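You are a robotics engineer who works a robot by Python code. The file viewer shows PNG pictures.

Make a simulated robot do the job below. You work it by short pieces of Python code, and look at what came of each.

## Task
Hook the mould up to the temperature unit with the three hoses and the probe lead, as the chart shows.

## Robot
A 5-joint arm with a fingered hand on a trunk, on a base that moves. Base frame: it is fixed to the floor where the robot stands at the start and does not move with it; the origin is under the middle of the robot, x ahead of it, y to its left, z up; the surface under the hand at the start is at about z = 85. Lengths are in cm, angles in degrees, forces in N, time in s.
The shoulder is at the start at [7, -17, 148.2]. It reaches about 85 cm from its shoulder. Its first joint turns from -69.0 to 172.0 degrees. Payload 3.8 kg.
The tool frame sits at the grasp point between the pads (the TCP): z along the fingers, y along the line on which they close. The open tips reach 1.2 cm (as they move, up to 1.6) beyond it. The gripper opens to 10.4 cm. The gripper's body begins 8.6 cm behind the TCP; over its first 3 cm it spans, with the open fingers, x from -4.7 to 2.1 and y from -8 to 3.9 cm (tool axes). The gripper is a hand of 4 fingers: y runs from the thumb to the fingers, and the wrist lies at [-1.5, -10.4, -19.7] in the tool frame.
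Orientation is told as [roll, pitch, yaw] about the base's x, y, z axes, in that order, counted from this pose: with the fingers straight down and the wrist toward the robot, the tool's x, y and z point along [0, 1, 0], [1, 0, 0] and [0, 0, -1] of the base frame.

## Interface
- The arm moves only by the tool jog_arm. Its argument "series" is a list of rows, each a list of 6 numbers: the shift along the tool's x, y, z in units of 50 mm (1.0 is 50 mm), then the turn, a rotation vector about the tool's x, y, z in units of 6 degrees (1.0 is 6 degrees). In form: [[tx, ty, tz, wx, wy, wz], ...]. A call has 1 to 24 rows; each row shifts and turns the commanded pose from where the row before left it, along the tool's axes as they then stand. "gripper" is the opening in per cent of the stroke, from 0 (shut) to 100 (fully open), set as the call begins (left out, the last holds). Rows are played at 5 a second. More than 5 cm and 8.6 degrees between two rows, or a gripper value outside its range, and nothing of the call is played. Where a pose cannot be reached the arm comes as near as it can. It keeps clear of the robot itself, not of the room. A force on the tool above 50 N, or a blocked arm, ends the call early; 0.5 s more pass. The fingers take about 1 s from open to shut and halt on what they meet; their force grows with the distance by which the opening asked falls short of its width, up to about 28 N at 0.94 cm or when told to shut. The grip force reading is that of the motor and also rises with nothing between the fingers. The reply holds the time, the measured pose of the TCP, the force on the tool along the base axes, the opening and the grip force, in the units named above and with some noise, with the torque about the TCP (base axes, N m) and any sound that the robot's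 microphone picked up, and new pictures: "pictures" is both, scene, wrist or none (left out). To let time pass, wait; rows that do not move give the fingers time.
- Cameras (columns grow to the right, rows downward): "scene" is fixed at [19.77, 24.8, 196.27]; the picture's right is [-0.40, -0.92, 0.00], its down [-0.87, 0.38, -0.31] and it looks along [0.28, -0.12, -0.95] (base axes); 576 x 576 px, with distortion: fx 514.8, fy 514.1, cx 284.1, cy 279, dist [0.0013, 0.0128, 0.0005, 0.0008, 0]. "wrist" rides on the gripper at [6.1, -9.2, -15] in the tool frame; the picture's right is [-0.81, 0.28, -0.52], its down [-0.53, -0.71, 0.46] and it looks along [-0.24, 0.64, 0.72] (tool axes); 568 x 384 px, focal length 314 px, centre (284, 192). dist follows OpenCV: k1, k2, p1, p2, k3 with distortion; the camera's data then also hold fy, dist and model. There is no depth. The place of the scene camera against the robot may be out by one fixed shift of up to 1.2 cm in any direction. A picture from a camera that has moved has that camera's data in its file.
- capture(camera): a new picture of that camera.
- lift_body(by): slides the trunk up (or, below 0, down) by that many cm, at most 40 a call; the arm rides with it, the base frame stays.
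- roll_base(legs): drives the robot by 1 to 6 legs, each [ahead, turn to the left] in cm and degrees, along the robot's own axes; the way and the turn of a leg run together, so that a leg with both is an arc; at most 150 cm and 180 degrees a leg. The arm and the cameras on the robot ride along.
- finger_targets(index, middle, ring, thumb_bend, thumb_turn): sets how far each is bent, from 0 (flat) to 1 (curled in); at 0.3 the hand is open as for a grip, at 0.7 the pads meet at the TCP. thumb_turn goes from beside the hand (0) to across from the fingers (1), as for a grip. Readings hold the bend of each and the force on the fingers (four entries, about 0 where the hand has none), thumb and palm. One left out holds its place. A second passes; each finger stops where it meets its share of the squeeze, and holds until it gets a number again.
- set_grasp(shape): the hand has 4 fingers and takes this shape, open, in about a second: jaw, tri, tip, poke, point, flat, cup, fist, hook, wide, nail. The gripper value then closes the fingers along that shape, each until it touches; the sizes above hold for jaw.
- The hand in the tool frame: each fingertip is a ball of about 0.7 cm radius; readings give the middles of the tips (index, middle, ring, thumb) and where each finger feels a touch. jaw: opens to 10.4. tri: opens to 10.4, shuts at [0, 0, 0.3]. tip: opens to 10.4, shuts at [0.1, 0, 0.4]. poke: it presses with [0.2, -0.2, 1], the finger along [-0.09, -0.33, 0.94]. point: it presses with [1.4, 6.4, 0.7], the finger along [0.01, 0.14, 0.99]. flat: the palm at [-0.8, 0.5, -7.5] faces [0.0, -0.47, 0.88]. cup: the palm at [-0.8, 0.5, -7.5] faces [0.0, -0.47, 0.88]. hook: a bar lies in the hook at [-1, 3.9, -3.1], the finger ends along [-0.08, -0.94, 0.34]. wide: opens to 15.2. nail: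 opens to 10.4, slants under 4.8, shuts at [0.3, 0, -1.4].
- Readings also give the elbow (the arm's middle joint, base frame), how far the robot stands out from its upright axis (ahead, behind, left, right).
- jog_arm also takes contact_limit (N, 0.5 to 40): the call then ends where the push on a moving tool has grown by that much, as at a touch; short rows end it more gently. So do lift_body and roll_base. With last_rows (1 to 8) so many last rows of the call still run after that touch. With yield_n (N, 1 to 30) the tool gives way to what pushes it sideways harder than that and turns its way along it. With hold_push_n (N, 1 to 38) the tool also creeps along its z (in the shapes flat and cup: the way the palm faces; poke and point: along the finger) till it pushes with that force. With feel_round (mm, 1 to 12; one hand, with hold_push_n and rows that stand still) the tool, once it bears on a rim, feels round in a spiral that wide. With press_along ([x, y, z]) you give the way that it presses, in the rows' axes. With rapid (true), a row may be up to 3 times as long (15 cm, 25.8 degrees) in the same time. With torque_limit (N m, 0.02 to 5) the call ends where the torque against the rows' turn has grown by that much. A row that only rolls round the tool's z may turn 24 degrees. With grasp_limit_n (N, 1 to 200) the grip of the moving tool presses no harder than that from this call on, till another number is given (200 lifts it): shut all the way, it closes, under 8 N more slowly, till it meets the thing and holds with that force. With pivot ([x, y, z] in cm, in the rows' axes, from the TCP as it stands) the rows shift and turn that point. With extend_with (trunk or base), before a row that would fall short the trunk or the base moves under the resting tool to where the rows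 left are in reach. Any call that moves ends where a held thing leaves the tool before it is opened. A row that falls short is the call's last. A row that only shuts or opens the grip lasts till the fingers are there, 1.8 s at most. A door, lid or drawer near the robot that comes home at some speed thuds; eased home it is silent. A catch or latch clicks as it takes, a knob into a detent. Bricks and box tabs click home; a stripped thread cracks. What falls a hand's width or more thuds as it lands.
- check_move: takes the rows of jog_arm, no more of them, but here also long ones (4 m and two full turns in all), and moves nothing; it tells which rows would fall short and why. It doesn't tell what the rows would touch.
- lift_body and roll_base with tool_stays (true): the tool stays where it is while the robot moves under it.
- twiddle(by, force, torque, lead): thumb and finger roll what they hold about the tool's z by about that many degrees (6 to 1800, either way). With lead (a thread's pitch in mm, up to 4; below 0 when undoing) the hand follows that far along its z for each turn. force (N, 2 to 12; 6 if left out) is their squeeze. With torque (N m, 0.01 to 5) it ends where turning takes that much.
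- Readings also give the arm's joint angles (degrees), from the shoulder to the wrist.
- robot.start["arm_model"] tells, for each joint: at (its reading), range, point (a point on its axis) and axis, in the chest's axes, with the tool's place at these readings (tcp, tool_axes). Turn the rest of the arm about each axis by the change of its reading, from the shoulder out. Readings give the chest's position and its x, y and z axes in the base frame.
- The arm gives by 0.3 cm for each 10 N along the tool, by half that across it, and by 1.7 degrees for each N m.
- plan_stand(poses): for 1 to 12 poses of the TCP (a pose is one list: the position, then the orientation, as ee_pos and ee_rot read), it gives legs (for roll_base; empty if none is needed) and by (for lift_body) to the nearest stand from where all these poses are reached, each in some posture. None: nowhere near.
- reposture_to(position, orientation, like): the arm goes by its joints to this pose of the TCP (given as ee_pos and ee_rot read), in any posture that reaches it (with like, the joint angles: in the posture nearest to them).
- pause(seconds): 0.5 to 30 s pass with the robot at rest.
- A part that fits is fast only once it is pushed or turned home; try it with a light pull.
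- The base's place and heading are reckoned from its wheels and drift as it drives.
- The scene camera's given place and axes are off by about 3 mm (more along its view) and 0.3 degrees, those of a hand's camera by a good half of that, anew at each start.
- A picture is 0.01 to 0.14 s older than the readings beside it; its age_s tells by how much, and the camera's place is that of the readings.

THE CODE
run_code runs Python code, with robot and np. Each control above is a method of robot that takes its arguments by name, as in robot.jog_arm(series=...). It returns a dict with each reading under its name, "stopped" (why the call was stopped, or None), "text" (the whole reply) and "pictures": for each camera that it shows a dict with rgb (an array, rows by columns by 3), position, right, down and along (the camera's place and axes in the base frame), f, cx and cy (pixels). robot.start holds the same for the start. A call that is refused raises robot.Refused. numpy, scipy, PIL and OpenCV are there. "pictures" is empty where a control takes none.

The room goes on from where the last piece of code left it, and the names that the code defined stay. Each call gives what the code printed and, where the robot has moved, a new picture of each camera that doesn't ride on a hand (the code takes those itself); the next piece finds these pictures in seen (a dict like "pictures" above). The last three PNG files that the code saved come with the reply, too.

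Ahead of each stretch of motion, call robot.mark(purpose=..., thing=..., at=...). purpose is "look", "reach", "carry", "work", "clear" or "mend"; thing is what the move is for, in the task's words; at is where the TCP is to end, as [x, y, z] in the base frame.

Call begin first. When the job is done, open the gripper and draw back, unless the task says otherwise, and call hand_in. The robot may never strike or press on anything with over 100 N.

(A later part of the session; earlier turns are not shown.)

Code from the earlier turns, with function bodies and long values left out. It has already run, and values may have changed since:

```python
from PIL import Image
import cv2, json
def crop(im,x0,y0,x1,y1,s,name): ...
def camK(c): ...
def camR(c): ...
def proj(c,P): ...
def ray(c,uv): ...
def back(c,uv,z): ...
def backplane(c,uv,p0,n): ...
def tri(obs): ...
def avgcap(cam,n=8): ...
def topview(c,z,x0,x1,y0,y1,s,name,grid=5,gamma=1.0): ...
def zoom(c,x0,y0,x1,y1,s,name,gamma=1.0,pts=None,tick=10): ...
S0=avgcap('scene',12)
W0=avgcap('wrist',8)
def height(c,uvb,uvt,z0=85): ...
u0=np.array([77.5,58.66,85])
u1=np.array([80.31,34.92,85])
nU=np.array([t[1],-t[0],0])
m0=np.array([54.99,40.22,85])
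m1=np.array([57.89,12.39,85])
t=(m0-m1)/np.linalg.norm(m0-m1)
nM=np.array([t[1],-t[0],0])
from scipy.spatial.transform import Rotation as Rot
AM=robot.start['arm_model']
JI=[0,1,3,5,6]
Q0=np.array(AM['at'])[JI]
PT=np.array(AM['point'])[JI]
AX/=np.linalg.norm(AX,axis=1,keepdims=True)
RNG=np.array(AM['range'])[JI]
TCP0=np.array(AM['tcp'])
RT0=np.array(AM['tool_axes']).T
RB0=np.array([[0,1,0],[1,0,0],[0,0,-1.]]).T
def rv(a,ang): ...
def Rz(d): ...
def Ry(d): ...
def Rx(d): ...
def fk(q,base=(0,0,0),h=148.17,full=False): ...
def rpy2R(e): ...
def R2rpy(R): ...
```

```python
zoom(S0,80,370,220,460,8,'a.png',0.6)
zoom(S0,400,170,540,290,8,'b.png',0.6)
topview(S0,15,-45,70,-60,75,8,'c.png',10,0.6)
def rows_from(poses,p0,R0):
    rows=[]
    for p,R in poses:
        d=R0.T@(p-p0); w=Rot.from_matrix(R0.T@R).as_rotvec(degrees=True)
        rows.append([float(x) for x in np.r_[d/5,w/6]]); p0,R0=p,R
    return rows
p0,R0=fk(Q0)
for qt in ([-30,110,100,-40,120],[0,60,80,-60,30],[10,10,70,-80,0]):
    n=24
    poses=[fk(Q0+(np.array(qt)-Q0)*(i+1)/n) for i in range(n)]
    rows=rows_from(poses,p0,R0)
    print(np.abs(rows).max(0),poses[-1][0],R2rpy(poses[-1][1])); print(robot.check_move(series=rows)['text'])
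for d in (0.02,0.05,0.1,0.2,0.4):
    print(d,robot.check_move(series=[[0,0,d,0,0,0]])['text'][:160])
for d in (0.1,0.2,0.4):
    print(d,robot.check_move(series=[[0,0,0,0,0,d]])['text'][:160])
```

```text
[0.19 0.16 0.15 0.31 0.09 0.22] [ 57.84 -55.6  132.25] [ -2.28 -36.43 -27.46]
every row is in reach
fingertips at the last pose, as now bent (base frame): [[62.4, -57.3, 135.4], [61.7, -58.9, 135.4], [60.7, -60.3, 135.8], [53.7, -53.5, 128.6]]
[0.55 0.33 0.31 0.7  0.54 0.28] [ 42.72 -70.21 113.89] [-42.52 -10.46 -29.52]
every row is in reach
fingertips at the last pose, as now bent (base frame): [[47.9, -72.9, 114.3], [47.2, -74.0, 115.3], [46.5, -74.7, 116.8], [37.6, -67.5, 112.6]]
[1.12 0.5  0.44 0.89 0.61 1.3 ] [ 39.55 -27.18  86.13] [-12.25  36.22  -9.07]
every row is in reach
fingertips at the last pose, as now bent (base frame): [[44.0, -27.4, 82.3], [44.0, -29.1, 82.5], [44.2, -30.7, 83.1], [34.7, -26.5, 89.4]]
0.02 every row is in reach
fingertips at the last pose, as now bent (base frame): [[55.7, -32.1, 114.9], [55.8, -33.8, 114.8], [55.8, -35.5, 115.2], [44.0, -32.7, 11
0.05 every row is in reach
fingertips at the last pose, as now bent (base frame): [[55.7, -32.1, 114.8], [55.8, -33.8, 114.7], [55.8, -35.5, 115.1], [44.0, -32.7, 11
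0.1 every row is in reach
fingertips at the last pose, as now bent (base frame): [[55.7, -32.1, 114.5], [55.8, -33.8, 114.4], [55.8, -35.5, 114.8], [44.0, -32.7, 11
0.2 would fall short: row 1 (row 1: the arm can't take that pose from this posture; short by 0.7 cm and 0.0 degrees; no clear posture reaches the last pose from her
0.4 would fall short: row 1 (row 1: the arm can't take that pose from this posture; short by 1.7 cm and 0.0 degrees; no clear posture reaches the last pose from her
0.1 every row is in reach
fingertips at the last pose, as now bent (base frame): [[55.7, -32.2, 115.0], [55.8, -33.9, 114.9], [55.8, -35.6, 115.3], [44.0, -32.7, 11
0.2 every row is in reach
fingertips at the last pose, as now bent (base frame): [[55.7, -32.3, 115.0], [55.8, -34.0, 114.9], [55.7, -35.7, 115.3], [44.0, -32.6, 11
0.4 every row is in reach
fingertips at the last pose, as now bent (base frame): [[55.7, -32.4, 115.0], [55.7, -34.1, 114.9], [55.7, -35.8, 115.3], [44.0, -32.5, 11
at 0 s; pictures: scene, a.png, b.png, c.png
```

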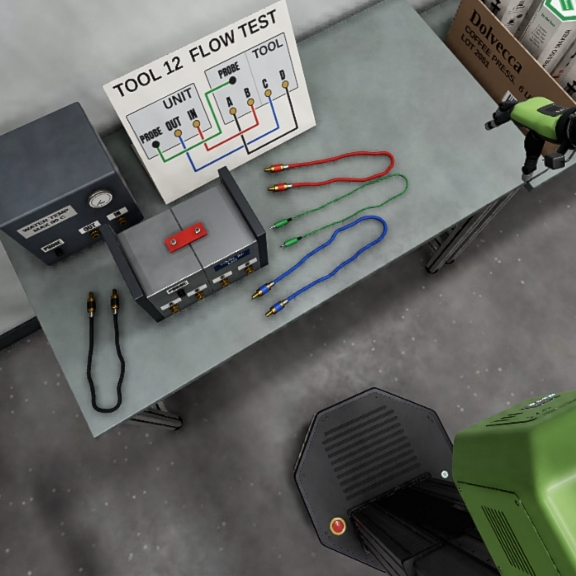

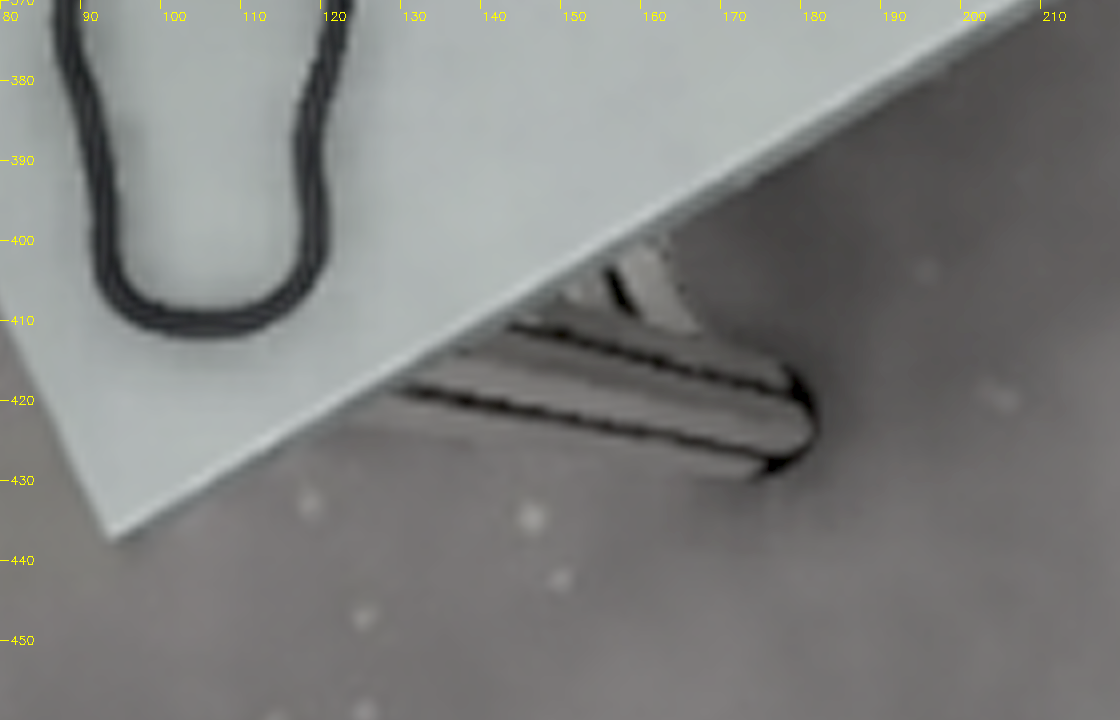

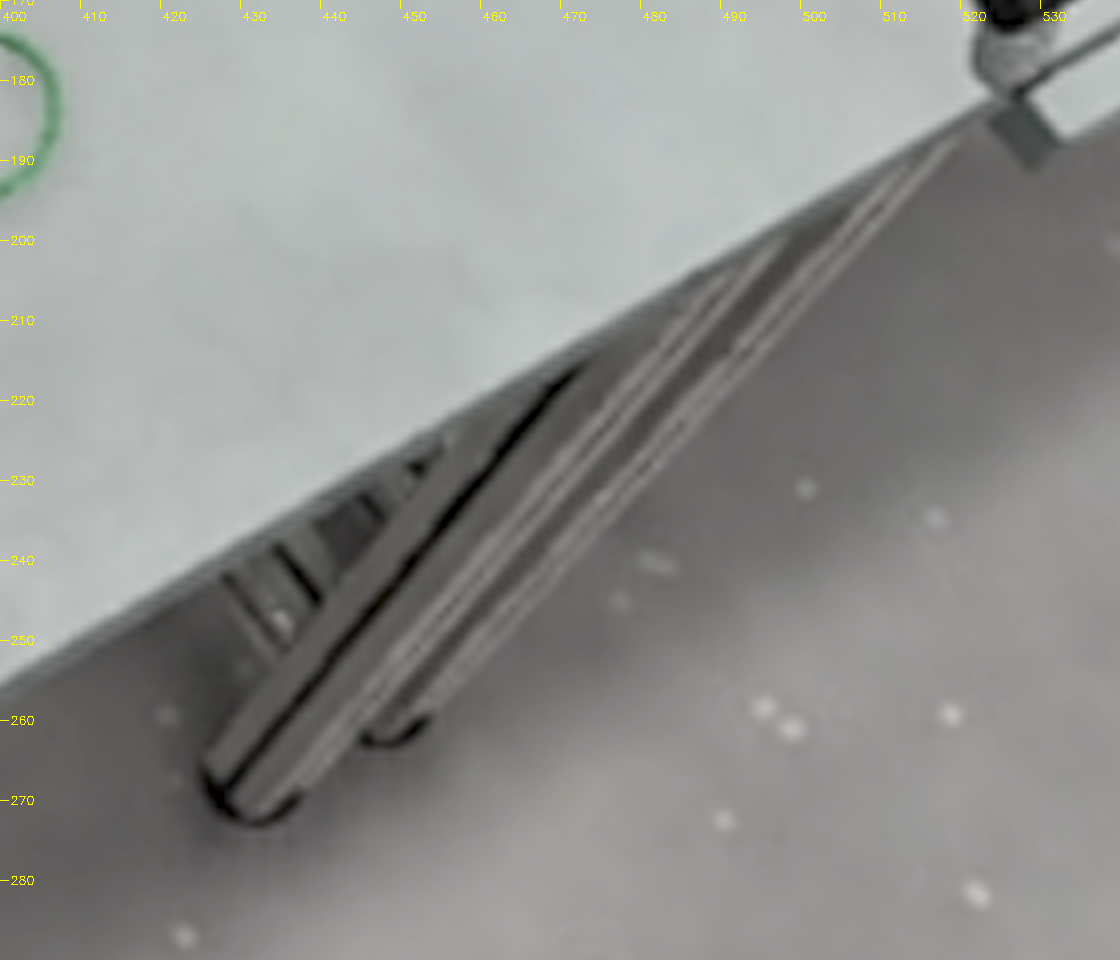

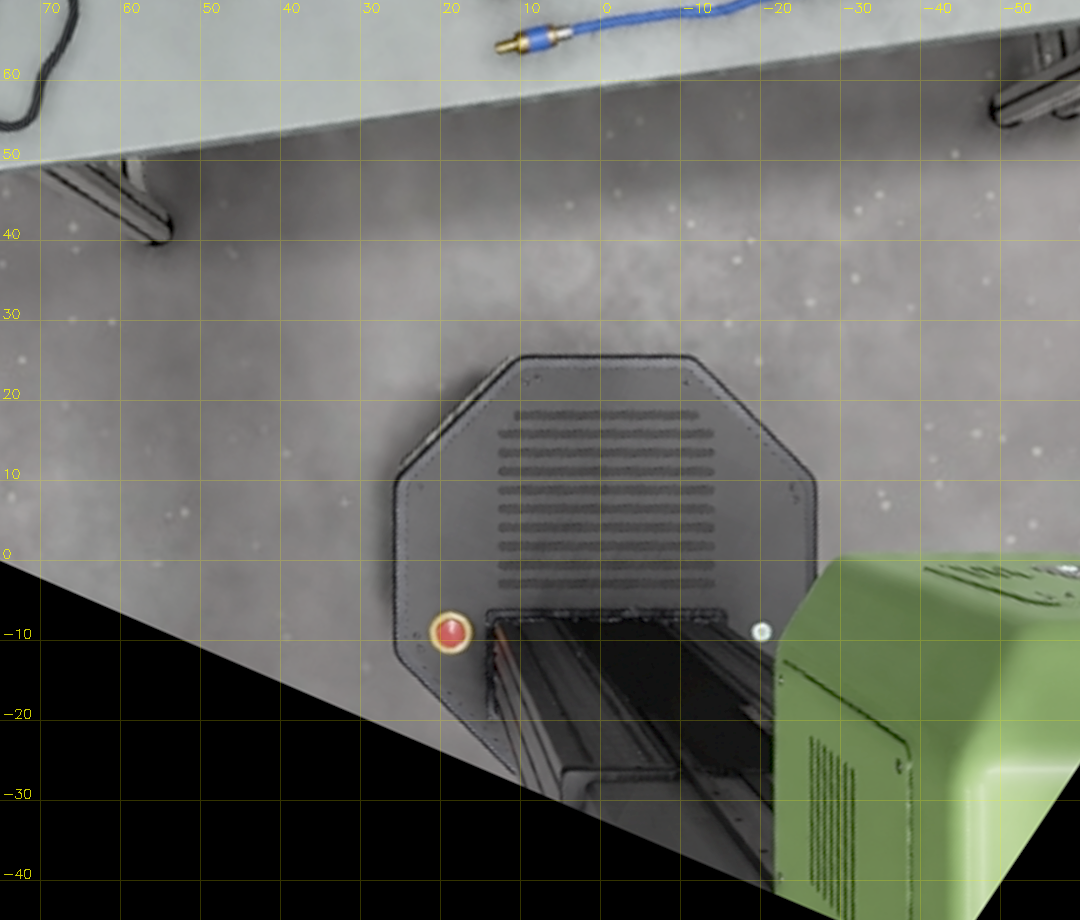

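```python
def tool2w(p,R,X): return np.atleast_2d(X)@R.T+p
pS=np.array([49.81,-32.79,115.37]); RS=rpy2R([0,0,-0.1])
for nm,a,b in [('index tip',(487.5,125.5),(293,181)),('thumb tip',(526.5,177),(238,368)),('idx knuckle',(512,116),(352,140)),('thumb mid',(528,166),(255,335)),('thumb fat',(532,146),(318,268)),('thumb base',(536,134),(350,225))]:
    P,e=tri([(S0,a),(W0,b)]); print(nm,RS.T@(P-pS),e)
tips=np.array([[0.61, 5.84, 0.3], [-1.11, 5.93, 0.39], [-2.88, 5.85, 0.0], [-0.03, -5.9, 0.28]])
pts=tool2w(pS,RS,np.r_[tips,[[6.1,-9.2,-15],[-1.5,-10.4,-19.7],[-1.5,-7.1,-15.3],[-0.8,0.5,-7.5]]])
zoom(S0,470,70,576,200,8,'a.png',0.6,pts)
zoom(W0,200,90,568,384,3.5,'b.png',0.5,np.r_[pts[:4],pts[7:]],tick=20)
```

```text
index tip [0.26 7.19 1.5 ] [array([ 0., -0.]), array([-0.1,  0. ])]
thumb tip [ 0.09 -5.66  0.28] [array([1.4, 1.2]), array([ 0.6, -7.9])]
idx knuckle [ 1.26  3.42 -6.88] [array([ 0.5, -0.4]), array([-2.2, -0. ])]
thumb mid [ 0.91 -4.85 -2.62] [array([0.9, 1.7]), array([ 3. , -8.4])]
thumb fat [ 0.01 -2.29 -4.89] [array([-0.5,  0.7]), array([ 2.9, -0.7])]
thumb base [ 0.43 -1.59 -7.49] [array([-1.7,  1.3]), array([8.5, 0.5])]
at 0 s; pictures: a.png, b.png
```

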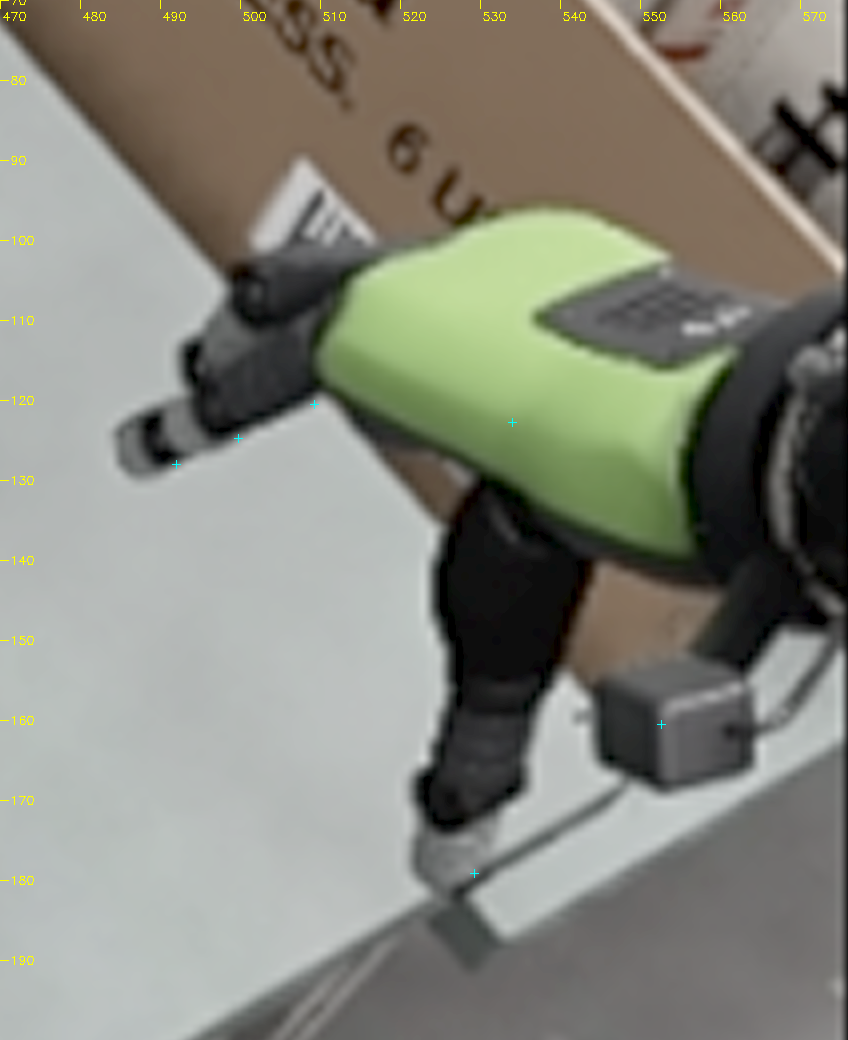

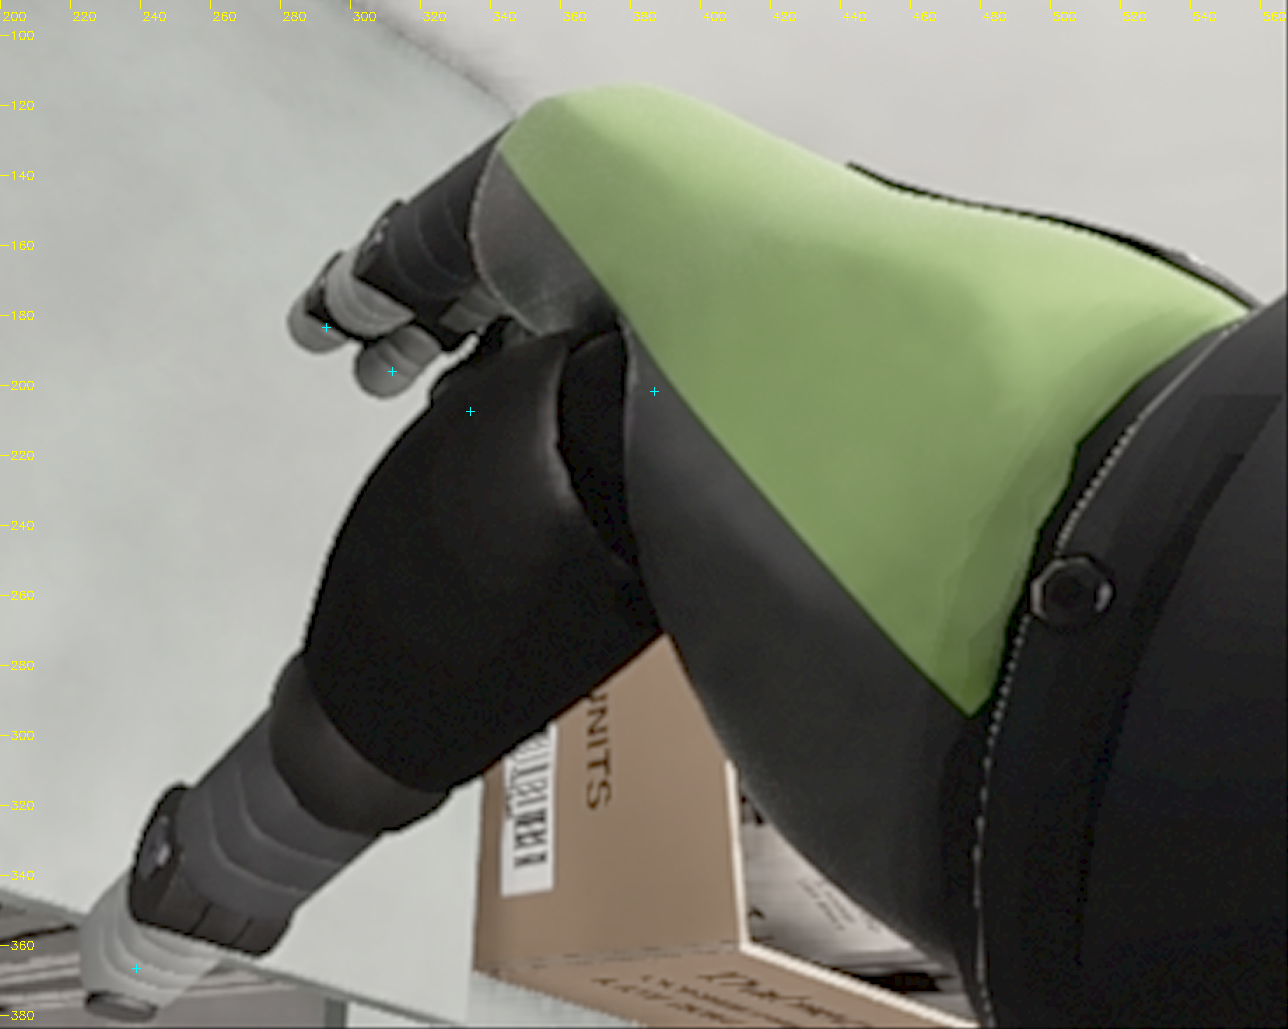

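```python
def seg(a,b,ra,rb,n):
    return [np.r_[np.array(a)+(np.array(b)-np.array(a))*t,ra+(rb-ra)*t] for t in np.linspace(0,1,n)]
def handmodel(g=1.8,curl=False):
    S=[]; y=g/2+0.7
    for k,(xt,xb,zt) in enumerate([(0.6,1.1,0.5),(-1.1,-1.2,0.5),(-2.75,-3.5,0.1)]):
        if curl and k>0:
            S+=seg((xt,-0.5,-3.0),(xt,1.5,-2.0),.7,.8,3)+seg((xt,1.5,-2.0),(xb,3.0,-3.8),.8,.9,2)+seg((xb,3.0,-3.8),(xb,2.6,-7),.9,1.2,3)
        else:
            S+=seg((xt,y,zt),((xt*2+xb)/3,y+1.1,zt-1.8),.7,.8,3)+seg(((xt*2+xb)/3,y+1.1,zt-1.8),((xt+2*xb)/3,y+1.9,-3.4),.8,.9,3)+seg(((xt+2*xb)/3,y+1.9,-3.4),(xb,2.6,-7),.9,1.2,4)
    S+=seg((0,-y,0.4),(0.3,-y-0.7,-2),.75,1.0,3)+seg((0.3,-y-0.7,-2),(0.5,-2.2,-4.5),1.0,1.6,3)+seg((0.5,-2.2,-4.5),(0.5,-1.6,-7.3),1.6,1.8,3)
    for x in (0.2,-1.3,-2.8): S+=seg((x,1.9,-7.6),(x,-4.8,-12.2),1.9,2.0,6)
    S+=seg((-1.5,-6.6,-14.6),(-1.5,-10.4,-19.7),3.6,4.0,3)
    S+=seg((6.25,-9.6,-15.5),(1.5,-9,-17),1.8,1.0,4)
    return np.array(S)
HM=handmodel(); HMc=handmodel(curl=True)
def box_sd(P,o,yaw,lo,hi):
    X=(P-np.array(o))@Rz(yaw); lo=np.array(lo);hi=np.array(hi)
    d=np.abs(X-(lo+hi)/2)-(hi-lo)/2
    return np.linalg.norm(np.maximum(d,0),axis=1)+np.minimum(d.max(1),0)
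ENV=dict(zt=85.0,mo=np.array([54.99,40.2,85.]),my=5.95,uo=np.array([77.5,58.66,85.]),uy=7.0)
def env_sd(P,table=True,extra=()):
    E=ENV
    ds=[box_sd(P,E['mo'],E['my'],(0,-1.8,0),(16.9,0,18.4)),box_sd(P,E['mo'],E['my'],(0,-28,0),(16.9,-26.2,18.4)),box_sd(P,E['mo'],E['my'],(0.2,-26.2,0),(16.6,-1.8,16.8)),
        box_sd(P,E['uo'],E['uy'],(0,-24,0),(19,0,21.4)),box_sd(P,E['uo'],E['uy'],(-1.1,-20.6,12.6),(0,-15.6,17.6)),
        box_sd(P,(81.5,29,85),7.8,(0,-43,0),(14,0,12)),box_sd(P,(81.5,29,85),7.8,(3,-43,0),(14,0,28))]
    if table: ds.append(box_sd(P,(37,60,E['zt']),7.9,(0,-113.5,-4),(62,0,0)))
    for a,b,r in extra:
        t=np.clip((P-a)@(b-a)/((b-a)@(b-a)),0,1); ds.append(np.linalg.norm(P-a-t[:,None]*(b-a),axis=1)-r)
    return np.min(ds,0)
def graspR(axis,theta,rho,mirror=False):
    # axis: plug's nose direction; theta: hand leans back toward the hose; rho: hand leans to the plug's left
    a=np.array(axis,float); a/=np.linalg.norm(a); l=np.cross([0,0,1],a); l/=np.linalg.norm(l); v=np.cross(a,l)
    r,t=np.radians(rho),np.radians(theta)
    dn=-v*np.cos(r)-l*np.sin(r); z=dn*np.cos(t)+a*np.sin(t); x=a*np.cos(t)-dn*np.sin(t)
    if mirror: x=-x
    return np.c_[x,np.cross(z,x),z]
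aU=Rz(7.0)[:,0]; aM=Rz(5.95)[:,0]
SOCK={'UP':np.array([76.7,54.3,90.2]),'OUT':np.array([77.7,45.8,89.9]),'IN':np.array([78.5,39.3,89.7]),
      'A':np.array([54.2,35.2,90.6]),'B':np.array([54.8,29.3,90.6]),'C':np.array([55.45,23.3,90.6]),'D':np.array([56.05,17.4,90.6]),'MP':np.array([54.5,32.2,97.2])}
def clear_map(name,ax,mirror,H,extra,gx,thetas,rhos):
    print(name,'mirror' if mirror else 'regular'); print('      ',np.array(rhos))
    for th in thetas:
        row=[]
        for rho in rhos:
            R=graspR(ax,th,rho,mirror); m=9
            for bk in (0,1.8):
                c=SOCK[name]-ax*(gx+bk); p=c-R@np.array([0.1,0,0.5])
                m=min(m,(env_sd(tool2w(p,R,H[:,:3]),extra=extra)-H[:,3]).min())
            row.append(m)
        print(th,np.round(row,1))
exU=[(SOCK[k]+aU*0.6,SOCK[k]+aU*1.3,0.9) for k in ('OUT','UP')]
rh=list(range(-40,111,10))
clear_map('IN',aU,False,HM,exU,1.5,[0,5,10,15,20,30],rh)
clear_map('IN',aU,False,HMc,exU,1.5,[0,10,20,30,40,50],rh)
clear_map('IN',aU,True,HMc,exU,1.8,[0,10,20,30,40,50,60],rh)
clear_map('OUT',aU,False,HM,[(SOCK['IN']-aU*4,SOCK['IN'],0.9)],1.5,[0,5,10,15,20,30],rh)
exM=[(SOCK['MP']+aM*0.6,SOCK['MP']+aM*1.3,0.8),(SOCK['A']-aM*4,SOCK['A'],0.9),(SOCK['C']-aM*4,SOCK['C'],0.9)]
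clear_map('B',aM,False,HM,exM,1.5,[0,5,10,15,20,30],rh)
```

```text
IN regular
       [-40 -30 -20 -10   0  10  20  30  40  50  60  70  80  90 100 110]
0 [-1.4 -1.4 -1.5 -1.9 -2.5 -4.4 -5.1 -4.8 -3.5 -2.7 -2.5 -2.8 -6.  -5.5 -3.8 -3.4]
5 [-2.4 -2.4 -2.4 -2.7 -2.4 -3.7 -3.7 -3.7 -3.2 -2.3 -2.1 -2.4 -5.9 -5.5 -3.8 -3.5]
10 [-3.4 -3.3 -3.3 -3.3 -2.9 -2.8 -2.8 -2.3 -2.2 -2.1 -1.8 -2.4 -5.9 -5.5 -3.9 -3.6]
15 [-4.1 -4.1 -4.2 -3.9 -3.7 -3.4 -3.2 -2.7 -2.3 -1.8 -1.8 -2.5 -5.8 -5.5 -4.  -3.8]
20 [-4.9 -5.  -4.7 -4.3 -4.2 -4.  -3.4 -2.9 -2.6 -2.  -2.  -2.8 -5.7 -5.5 -4.  -4. ]
30 [-6.4 -6.  -5.5 -5.3 -5.  -4.6 -3.9 -3.5 -3.1 -2.7 -2.4 -3.4 -5.4 -5.5 -3.9 -3.9]
IN regular
       [-40 -30 -20 -10   0  10  20  30  40  50  60  70  80  90 100 110]
0 [-1.4 -1.4 -1.5 -1.9 -2.5 -4.4 -5.1 -4.8 -3.5 -2.7 -2.5 -2.8 -6.  -5.5 -3.8 -3.4]
10 [-3.4 -3.3 -3.3 -3.3 -2.9 -2.8 -2.8 -2.3 -2.2 -2.1 -1.8 -2.4 -5.9 -5.5 -3.9 -3.6]
20 [-4.9 -5.  -4.7 -4.3 -4.2 -4.  -3.4 -3.  -2.6 -2.4 -1.7 -2.8 -5.7 -5.5 -4.  -4. ]
30 [-6.4 -6.  -5.5 -5.3 -5.  -4.6 -3.8 -3.5 -2.8 -2.8 -2.4 -3.4 -5.4 -5.5 -3.9 -3.9]
40 [-6.8 -6.5 -5.9 -5.9 -5.5 -4.9 -4.2 -4.1 -3.5 -3.  -3.  -4.1 -5.3 -5.5 -4.  -3.6]
50 [-6.6 -6.5 -6.4 -6.  -5.5 -5.1 -4.7 -4.5 -4.2 -3.8 -3.3 -5.1 -5.7 -5.5 -4.3 -3.8]
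IN mirror
       [-40 -30 -20 -10   0  10  20  30  40  50  60  70  80  90 100 110]
0 [-4.5 -4.6 -2.2 -2.2 -2.2 -2.2 -2.2 -2.2 -2.  -2.  -2.2 -2.4 -2.4 -2.2 -2.2 -2.8]
10 [-7.2 -6.  -3.4 -1.4 -1.3 -1.3 -1.2 -1.6 -1.  -0.7 -1.2 -1.2 -0.5 -0.5 -0.5 -1.9]
20 [-8.7 -7.5 -5.  -3.2 -2.9 -2.7 -2.7 -2.8 -1.9 -1.5 -1.1 -1.  -0.7 -0.3 -0.6 -1.9]
30 [-9.1 -9.4 -7.1 -4.9 -4.3 -4.1 -3.4 -2.8 -2.4 -2.3 -1.7 -1.7 -1.4 -0.9 -1.1 -1.9]
40 [-10.2  -9.   -8.3  -7.4  -5.8  -4.7  -3.9  -3.1  -3.4  -2.4  -2.4  -2.4  -1.9  -1.5  -1.7  -1.7]
50 [-11.1  -9.5  -8.1  -7.4  -7.1  -6.7  -5.4  -4.3  -3.8  -3.1  -2.8  -2.3  -2.4  -2.2  -1.8  -1.8]
60 [-10.9 -11.   -9.8  -8.8  -7.8  -7.1  -6.4  -6.3  -5.7  -4.8  -4.2  -4.   -2.7  -2.6  -2.4  -2.4]
OUT regular
       [-40 -30 -20 -10   0  10  20  30  40  50  60  70  80  90 100 110]
0 [-1.8 -1.8 -1.8 -1.8 -2.3 -2.4 -0.1  0.7  0.7  0.7  0.7 -0.9 -4.2 -5.3 -4.  -3.6]
5 [-2.6 -2.6 -2.3 -2.  -1.8 -2.3  0.1  0.9  1.3  1.3  1.3 -0.9 -4.2 -5.3 -4.  -3.7]
10 [-2.9 -2.8 -2.4 -2.  -1.5 -2.2  0.   0.8  1.1  1.3  1.5 -1.  -4.3 -5.3 -4.  -3.8]
15 [-3.  -2.8 -2.6 -2.  -1.3 -0.8 -0.1  0.6  1.   1.1  1.3 -1.4 -4.4 -5.3 -4.  -4. ]
20 [-2.9 -2.6 -2.7 -1.9 -1.3 -0.8 -0.3  0.4  0.8  0.9  1.1 -2.  -4.5 -5.3 -3.9 -4. ]
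30 [-3.4 -2.8 -2.8 -1.9 -1.3 -1.  -0.5 -0.   0.4  0.6  0.2 -3.2 -5.2 -5.3 -3.9 -3.8]
B regular
       [-40 -30 -20 -10   0  10  20  30  40  50  60  70  80  90 100 110]
0 [-0.7  0.1  0.8  0.2 -0.5 -0.7 -0.5 -0.2 -0.6 -0.8 -1.7 -1.9 -5.1 -4.9 -4.1 -3.7]
5 [-0.7  0.1  0.9  0.6 -0.  -0.2  0.1  0.4 -0.  -0.8 -1.7 -1.9 -5.2 -4.9 -4.1 -3.6]
10 [-0.7  0.   0.9  0.9  0.5  0.4  0.7  0.8  0.1 -0.8 -1.7 -1.9 -5.2 -4.9 -4.2 -3.6]
15 [-0.7 -0.   0.8  1.3  1.   1.   1.3  0.8  0.1 -0.8 -1.7 -1.9 -5.3 -4.9 -4.2 -3.5]
20 [-0.7 -0.1  0.7  1.3  1.5  1.5  1.4  0.8  0.1 -0.9 -1.7 -2.  -5.4 -4.9 -4.3 -3.4]
30 [-0.7  0.   0.5  1.2  1.7  1.8  1.4  0.7 -0.  -0.9 -1.5 -2.5 -5.1 -4.9 -4.6 -3.8]
at 0 s; pictures: none, as the robot has not moved
```

```python
def axes_at(q):
    R=np.eye(3); out=[]
    for i in range(5):
        out.append(R@AX[i]); R=R@rv(AX[i],np.radians(q[i]-Q0[i]))
    return np.array(out)
print(axes_at([0]*5))
pz,Rzero,Pz=fk([0]*5,h=0,full=True)
SH=Pz[1]; E0=Pz[2]-SH; F0=Pz[3]-Pz[2]; WT=Rzero.T@(Pz[3]-pz); A7=Rzero.T@axes_at([0]*5)[4]
print(SH,E0,F0,WT,A7)
AZ=axes_at([0]*5)
L1=np.hypot(E0[0],E0[2]); L2=np.hypot(F0[0],F0[2])
g1=np.arctan2(E0[0],-E0[2]); g2=np.arctan2(F0[0],-F0[2])
def ik(p,R,base,h,branch=0):
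    # returns q, residual angle (deg) of roll axis out of arm plane
    B=Rz(base[2]); W=B.T@(p+R@WT-np.array([base[0],base[1],h]))-SH; Rc=B.T@R
    d=np.linalg.norm(W); c=(d*d-L1*L1-L2*L2)/(2*L1*L2)
    if abs(c)>1: return None
    q4=np.arccos(c)+g1-g2
    al=L1*np.sin(g1)+L2*np.sin(g2+q4); be=L1*np.cos(g1)+L2*np.cos(g2+q4)
    s=-W[1]/be
    if abs(s)>1: return None
    q2=np.arcsin(s)
    if branch: q2=np.pi-q2
    q1=np.arctan2(W[0],-W[2])-np.arctan2(al,be*np.cos(q2)); q1=(q1+np.pi)%(2*np.pi)-np.pi
    Ra=rv(AZ[0],q1)@rv(AZ[1],q2)@rv(AZ[2],q4)
    a=Ra.T@Rc@A7
    res=np.degrees(np.arcsin(np.clip(a[1],-1,1)))
    sg=-AZ[3][1]
    q6=sg*np.arctan2(a[0],-a[2])
    Rb=Ra@rv(AZ[3],q6); M=Rb.T@Rc@Rzero.T
    q7=np.arctan2(M[1,0]-M[0,1],M[0,0]+M[1,1])*np.sign(AZ[4][2])
    return np.degrees([q1,q2,q4,q6,q7]),res
for q in ([-53,136.2,114.4,-24.3,136.2],[10,10,70,-80,0],[30,60,50,40,-100]):
    p,R=fk(q,(3,4,20),140); print(ik(p,R,(3,4,20),140,int(q[1]>90)))
```

```text
[[ 0. -1.  0.]
 [-1.  0. -0.]
 [-0. -1.  0.]
 [-0. -1.  0.]
 [ 0. -0. -1.]]
[  6.99 -16.92   0.01] [  2.96  -0.   -33.96] [ -2.96  -0.01 -28.35] [ -1.5  -10.44 -19.72] [-0.   0.6  0.8]
(array([-52.98, 136.18, 114.4 , -24.28, 136.18]), np.float64(0.007411360102929229))
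(array([ 10.  ,  10.01,  70.  , -80.  ,  -0.  ]), np.float64(0.011174290636173886))
(array([ 30.01,  60.01,  49.99,  40.01, -99.99]), np.float64(-0.002151003988132023))
at 0 s; pictures: none, as the robot has not moved
```

```python
def ikv(p,R,X,Y,Hd,H,branch=0):
    c,s=np.cos(np.radians(Hd)),np.sin(np.radians(Hd))
    Ww=p+R@WT; dx,dy=Ww[0]-X,Ww[1]-Y
    Wx=c*dx+s*dy-SH[0]; Wy=-s*dx+c*dy-SH[1]; Wz=Ww[2]-H-SH[2]
    cc=(Wx**2+Wy**2+Wz**2-L1*L1-L2*L2)/(2*L1*L2)
    with np.errstate(invalid='ignore'):
        q4=np.arccos(cc)+g1-g2
        al=L1*np.sin(g1)+L2*np.sin(g2+q4); be=L1*np.cos(g1)+L2*np.cos(g2+q4)
        q2=np.arcsin(-Wy/be)
    if branch: q2=np.pi-q2
    q1=np.arctan2(Wx,-Wz)-np.arctan2(al,be*np.cos(q2)); q1=(q1+np.pi)%(2*np.pi)-np.pi
    c1,s1,c2,s2=np.cos(q1),np.sin(q1),np.cos(q2),np.sin(q2)
    def tow(v): return np.stack([c*v[0]-s*v[1],s*v[0]+c*v[1],v[2]+0*c],-1)
    f=tow((c1,0*c1,s1)); u=tow((s1*c2,-s2,-c1*c2)); n=tow((s1*s2,c2,-c1*s2))
    a=R@A7; res=np.degrees(np.arcsin(np.clip(n@a,-1,1)))
    ang=np.arctan2(f@a,u@a); q6=(ang-q4+np.pi)%(2*np.pi)-np.pi
    xt=R[:,0]; e1=np.cos(ang)[...,None]*f-np.sin(ang)[...,None]*u
    q7=np.arctan2(e1@xt,n@xt)
    S=np.stack([X+c*SH[0]-s*SH[1],Y+s*SH[0]+c*SH[1],H+0*c+0*X],-1)
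    E=S+E0[0]*f-E0[2]*u
    return np.degrees(np.stack([q1,q2,q4,q6,q7],-1)),res,S,E,Ww
p,R=fk([30,60,50,40,-100],(3,4,20),140); print(ikv(p,R,np.array([3.]),np.array([4.]),np.array([20.]),np.array([140.]))[:2])
LEGS=np.array([[43.3,58.6],[59,-56.5]])
def base_clear(X,Y):
    P=np.stack([X,Y,0*X+10],-1).reshape(-1,3)
    d1=box_sd(P,(41,60.5,0),7.9,(0,-5,0),(55,0,50))-31.5
    d2=box_sd(P,(55.5,-48,0),7.9,(0,-20,0),(55,0,50))-31.5
    P[:,2]=84; d3=box_sd(P,(37,60,85),7.9,(0,-113.5,-4),(62,0,0))-17
    d4=(93-P[:,0])-31.5
    return np.min([d1,d2,d3,d4],0).reshape(X.shape)
HS=np.arange(104,148.6,1.0)
def solutions(p,R,X,Y,Hd,branch=0,marg=6):
    # X,Y,Hd flat arrays; returns rows [x,y,hd,h,q..,clear]
    q,res,S,E,W=ikv(p,R,X[:,None],Y[:,None],Hd[:,None],HS[None,:],branch)
    i,j=np.where((res[:,:-1]*res[:,1:]<=0)&(np.abs(res[:,:-1]-res[:,1:])<8))
    h=HS[j]+res[i,j]/(res[i,j]-res[i,j+1]+1e-12)
    q,res,S,E,W=ikv(p,R,X[i],Y[i],Hd[i],h,branch)
    ok=np.all((q>RNG[:,0]+marg)&(q<RNG[:,1]-marg),1)&(q[:,2]>20)&(np.abs(res)<0.5)
    i,h,q,S,E=i[ok],h[ok],q[ok],S[ok],E[ok]
    cl=np.full(len(i),99.)
    for t in np.linspace(0,1,7):
        if len(i): cl=np.minimum(cl,np.minimum(env_sd(S+(E-S)*t)-6,env_sd(E+(W-E)*t)-(5.5-1.5*t)))
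    return np.c_[X[i],Y[i],Hd[i],h,q,cl]
def pose_for(c,axis,th,rho,mirror=False,gp=(0.0,0,0.5)):
    R=graspR(axis,th,rho,mirror); return np.array(c)-R@np.array(gp),R
def az(d): return Rz(d)[:,0]
T={'K1':[pose_for((63.5,47.5,85.9),az(-14),10,r) for r in (0,6)],
   'A':[pose_for(SOCK['A']-aM*1.5,aM,10,r) for r in (-30,-15,0,15)],
   'D':[pose_for(SOCK['D']-aM*1.5,aM,10,r) for r in (-30,-15,0,15)],
   'R1':[pose_for((79.2,0.8,85.9),az(74),10,r) for r in (0,)],
   'R2m':[pose_for((74.1,1.5,85.9),az(76),15,r,True) for r in (0,)],
   'B1':[pose_for((52.6,15.5,85.9),az(105),10,r) for r in (0,)],
   'B2m':[pose_for((47.6,14.5,85.9),az(103),25,r,True) for r in (0,)],
   'G1':[pose_for((66,5.5,85.7),az(92),8,r) for r in (0,)],
   'INm':[pose_for(SOCK['IN']-aU*2,aU,15,r,True) for r in (80,88)],
   'OUT':[pose_for(SOCK['OUT']-aU*1.5,aU,10,r) for r in (30,40,50)],
   'OUTm':[pose_for(SOCK['OUT']-aU*1.5,aU,25,r,True) for r in (50,60,70)],
   'UP':[pose_for(SOCK['UP']-aU*1.5,aU,8,r) for r in (-10,10,30)]}
gx,gy,gh=np.meshgrid(np.arange(-10,63,2.5),np.arange(-30,111,2.5),np.arange(-120,151,5.),indexing='ij')
ok=base_clear(gx,gy)>1; GX,GY,GH=gx[ok],gy[ok],gh[ok]
import matplotlib; matplotlib.use('Agg'); import matplotlib.pyplot as plt
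fig,axs=plt.subplots(4,3,figsize=(16,13)); SOL={}
for ax,(k,ps) in zip(axs.ravel(),T.items()):
    s=np.vstack([solutions(p,R,GX,GY,GH,b) for p,R in ps for b in (0,1)]); s=s[s[:,-1]>1.5]; SOL[k]=s
    s=s[np.argsort(s[:,3])]
    sc=ax.scatter(-s[:,1],s[:,0],c=s[:,2],cmap='hsv',vmin=-180,vmax=180,s=30,marker='s'); ax.set_title(k); ax.set_xlim(-112,32); ax.set_ylim(-12,85); ax.set_aspect('equal'); ax.plot([-68,-60,52],[98,37,52.5],'k'); ax.grid()
plt.colorbar(sc); plt.tight_layout(); plt.savefig('a.png',dpi=80)
```

```text
(array([[  30.01,   60.01,   49.99,   40.01, -100.01]]), array([0.01]))
Traceback (most recent call last):
  File "code10", line 62, in <module>
    import matplotlib; matplotlib.use('Agg'); import matplotlib.pyplot as plt
    ^^^^^^^^^^^^^^^^^
ModuleNotFoundError: No module named 'matplotlib'
at 0 s; pictures: none, as the robot has not moved
```

```python
def standmap(T,name,minclear=1.5):
    tiles=[]; SOL={}
    for k,ps in T.items():
        s=np.vstack([solutions(p,R,GX,GY,GH,b) for p,R in ps for b in (0,1)]); s=s[s[:,-1]>minclear]; SOL[k]=s
        im=np.full((300,440,3),255,np.uint8); f=lambda x,y:(int((113-y)*3),int((85-x)*3))
        for r in s[np.argsort(-np.abs(s[:,3]-135))]:
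            col=cv2.cvtColor(np.uint8([[[int((r[2]+180)/2)%180,255,255 if r[5]<90 else 140]]]),cv2.COLOR_HSV2RGB)[0,0].tolist()
            u,v=f(r[0],r[1]); cv2.rectangle(im,(u-3,v-3),(u+3,v+3),col,-1)
        cv2.polylines(im,[np.array([f(85,66.6),f(37,60),f(52.5,-52)])],False,(0,0,0),2)
        for y in range(-20,111,20): cv2.line(im,f(-12,y),f(85,y),(200,200,200),1); cv2.putText(im,str(y),f(-14,y),0,0.4,(0,0,0),1)
        for x in range(0,81,20): cv2.line(im,f(x,113),f(x,-32),(200,200,200),1); cv2.putText(im,str(x),f(x,113),0,0.4,(0,0,0),1)
        cv2.putText(im,k,(30,20),0,0.7,(0,0,0),2)
        for i,hd in enumerate(range(-120,151,30)):
            col=cv2.cvtColor(np.uint8([[[int((hd+180)/2)%180,255,255]]]),cv2.COLOR_HSV2RGB)[0,0].tolist(); cv2.putText(im,str(hd),(120+i*32,15),0,0.4,col,2)
        tiles.append(im)
    while len(tiles)%3: tiles.append(np.full((300,440,3),255,np.uint8))
    Image.fromarray(np.vstack([np.hstack(tiles[i:i+3]) for i in range(0,len(tiles),3)])).save(name); return SOL
SOL=standmap(T,'a.png')
```

```text
Traceback (most recent call last):
  File "code11", line 19, in <module>
    SOL=standmap(T,'a.png')
  File "code11", line 5, in standmap
    s=np.vstack([solutions(p,R,GX,GY,GH,b) for p,R in ps for b in (0,1)]); s=s[s[:,-1]>minclear]; SOL[k]=s
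                 ~~~~~~~~~^^^^^^^^^^^^^^^^
  File "code10", line 35, in solutions
    q,res,S,E,W=ikv(p,R,X[:,None],Y[:,None],Hd[:,None],HS[None,:],branch)
                ~~~^^^^^^^^^^^^^^^^^^^^^^^^^^^^^^^^^^^^^^^^^^^^^^^^^^^^^^
  File "code10", line 20, in ikv
    S=np.stack([X+c*SH[0]-s*SH[1],Y+s*SH[0]+c*SH[1],H+0*c+0*X],-1)
ValueError: all input arrays must have the same shape
at 0 s; pictures: none, as the robot has not moved
```

```python
_ikv=ikv
def ikv(p,R,X,Y,Hd,H,branch=0):
    X,Y,Hd,H=np.broadcast_arrays(*[np.asarray(v,float) for v in (X,Y,Hd,H)])
    return _ikv(p,R,X,Y,Hd,H,branch)
_sol=solutions
def solutions(p,R,X,Y,Hd,branch=0,marg=6):
    W=p+R@WT; c,s=np.cos(np.radians(Hd)),np.sin(np.radians(Hd))
    k=np.hypot(W[0]-(X+c*SH[0]-s*SH[1]),W[1]-(Y+s*SH[0]+c*SH[1]))<62
    return _sol(p,R,X[k],Y[k],Hd[k],branch,marg)
import time; t0=time.time()
SOL=standmap(T,'a.png'); print(time.time()-t0)
```

```text
42.869633197784424
at 0 s; pictures: a.png
```

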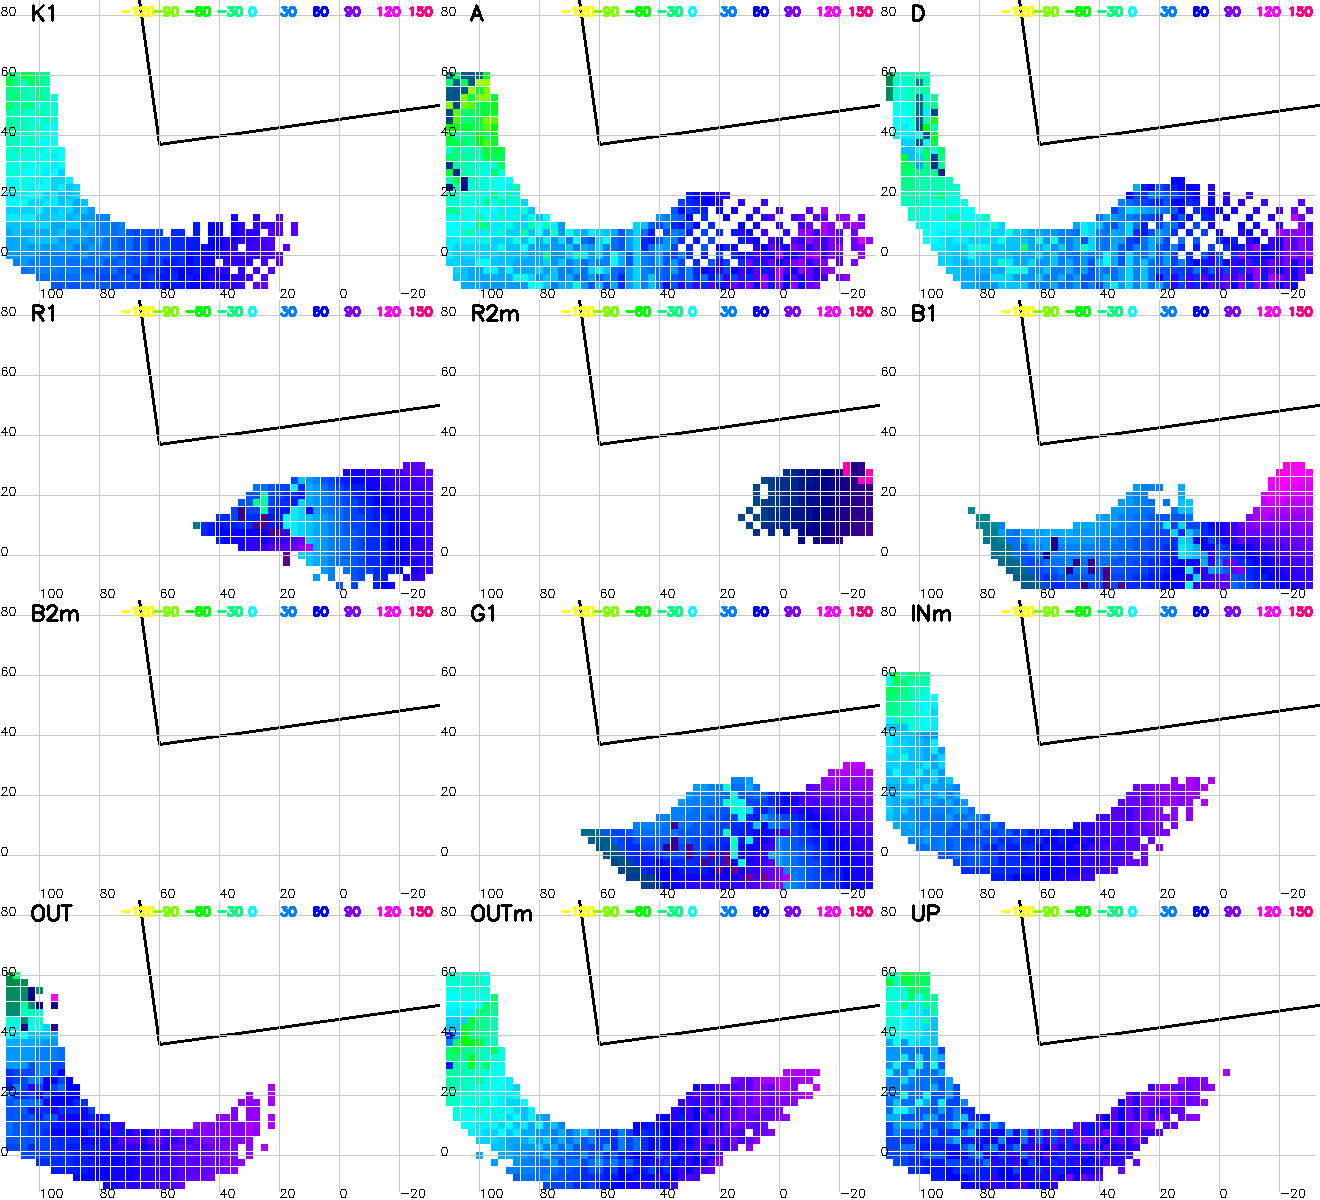

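```python
cb=back(S0,[(166.6,204.3),(316.2,125)],85); print(cb)
t=cb[0]-cb[1]; t/=np.linalg.norm(t); print(np.degrees(np.arctan2(-t[0],t[1])))
print(backplane(S0,[(102.6,86)],cb[0],t), backplane(S0,[(285.3,0)],cb[1],t))
```

```text
[[ 81.39  28.71  85.  ]
 [ 87.3  -13.21  85.  ]]
8.030346578328144
[[ 96.28  30.81 111.32]] [[102.2  -11.11 110.95]]
at 0 s; pictures: none, as the robot has not moved
```

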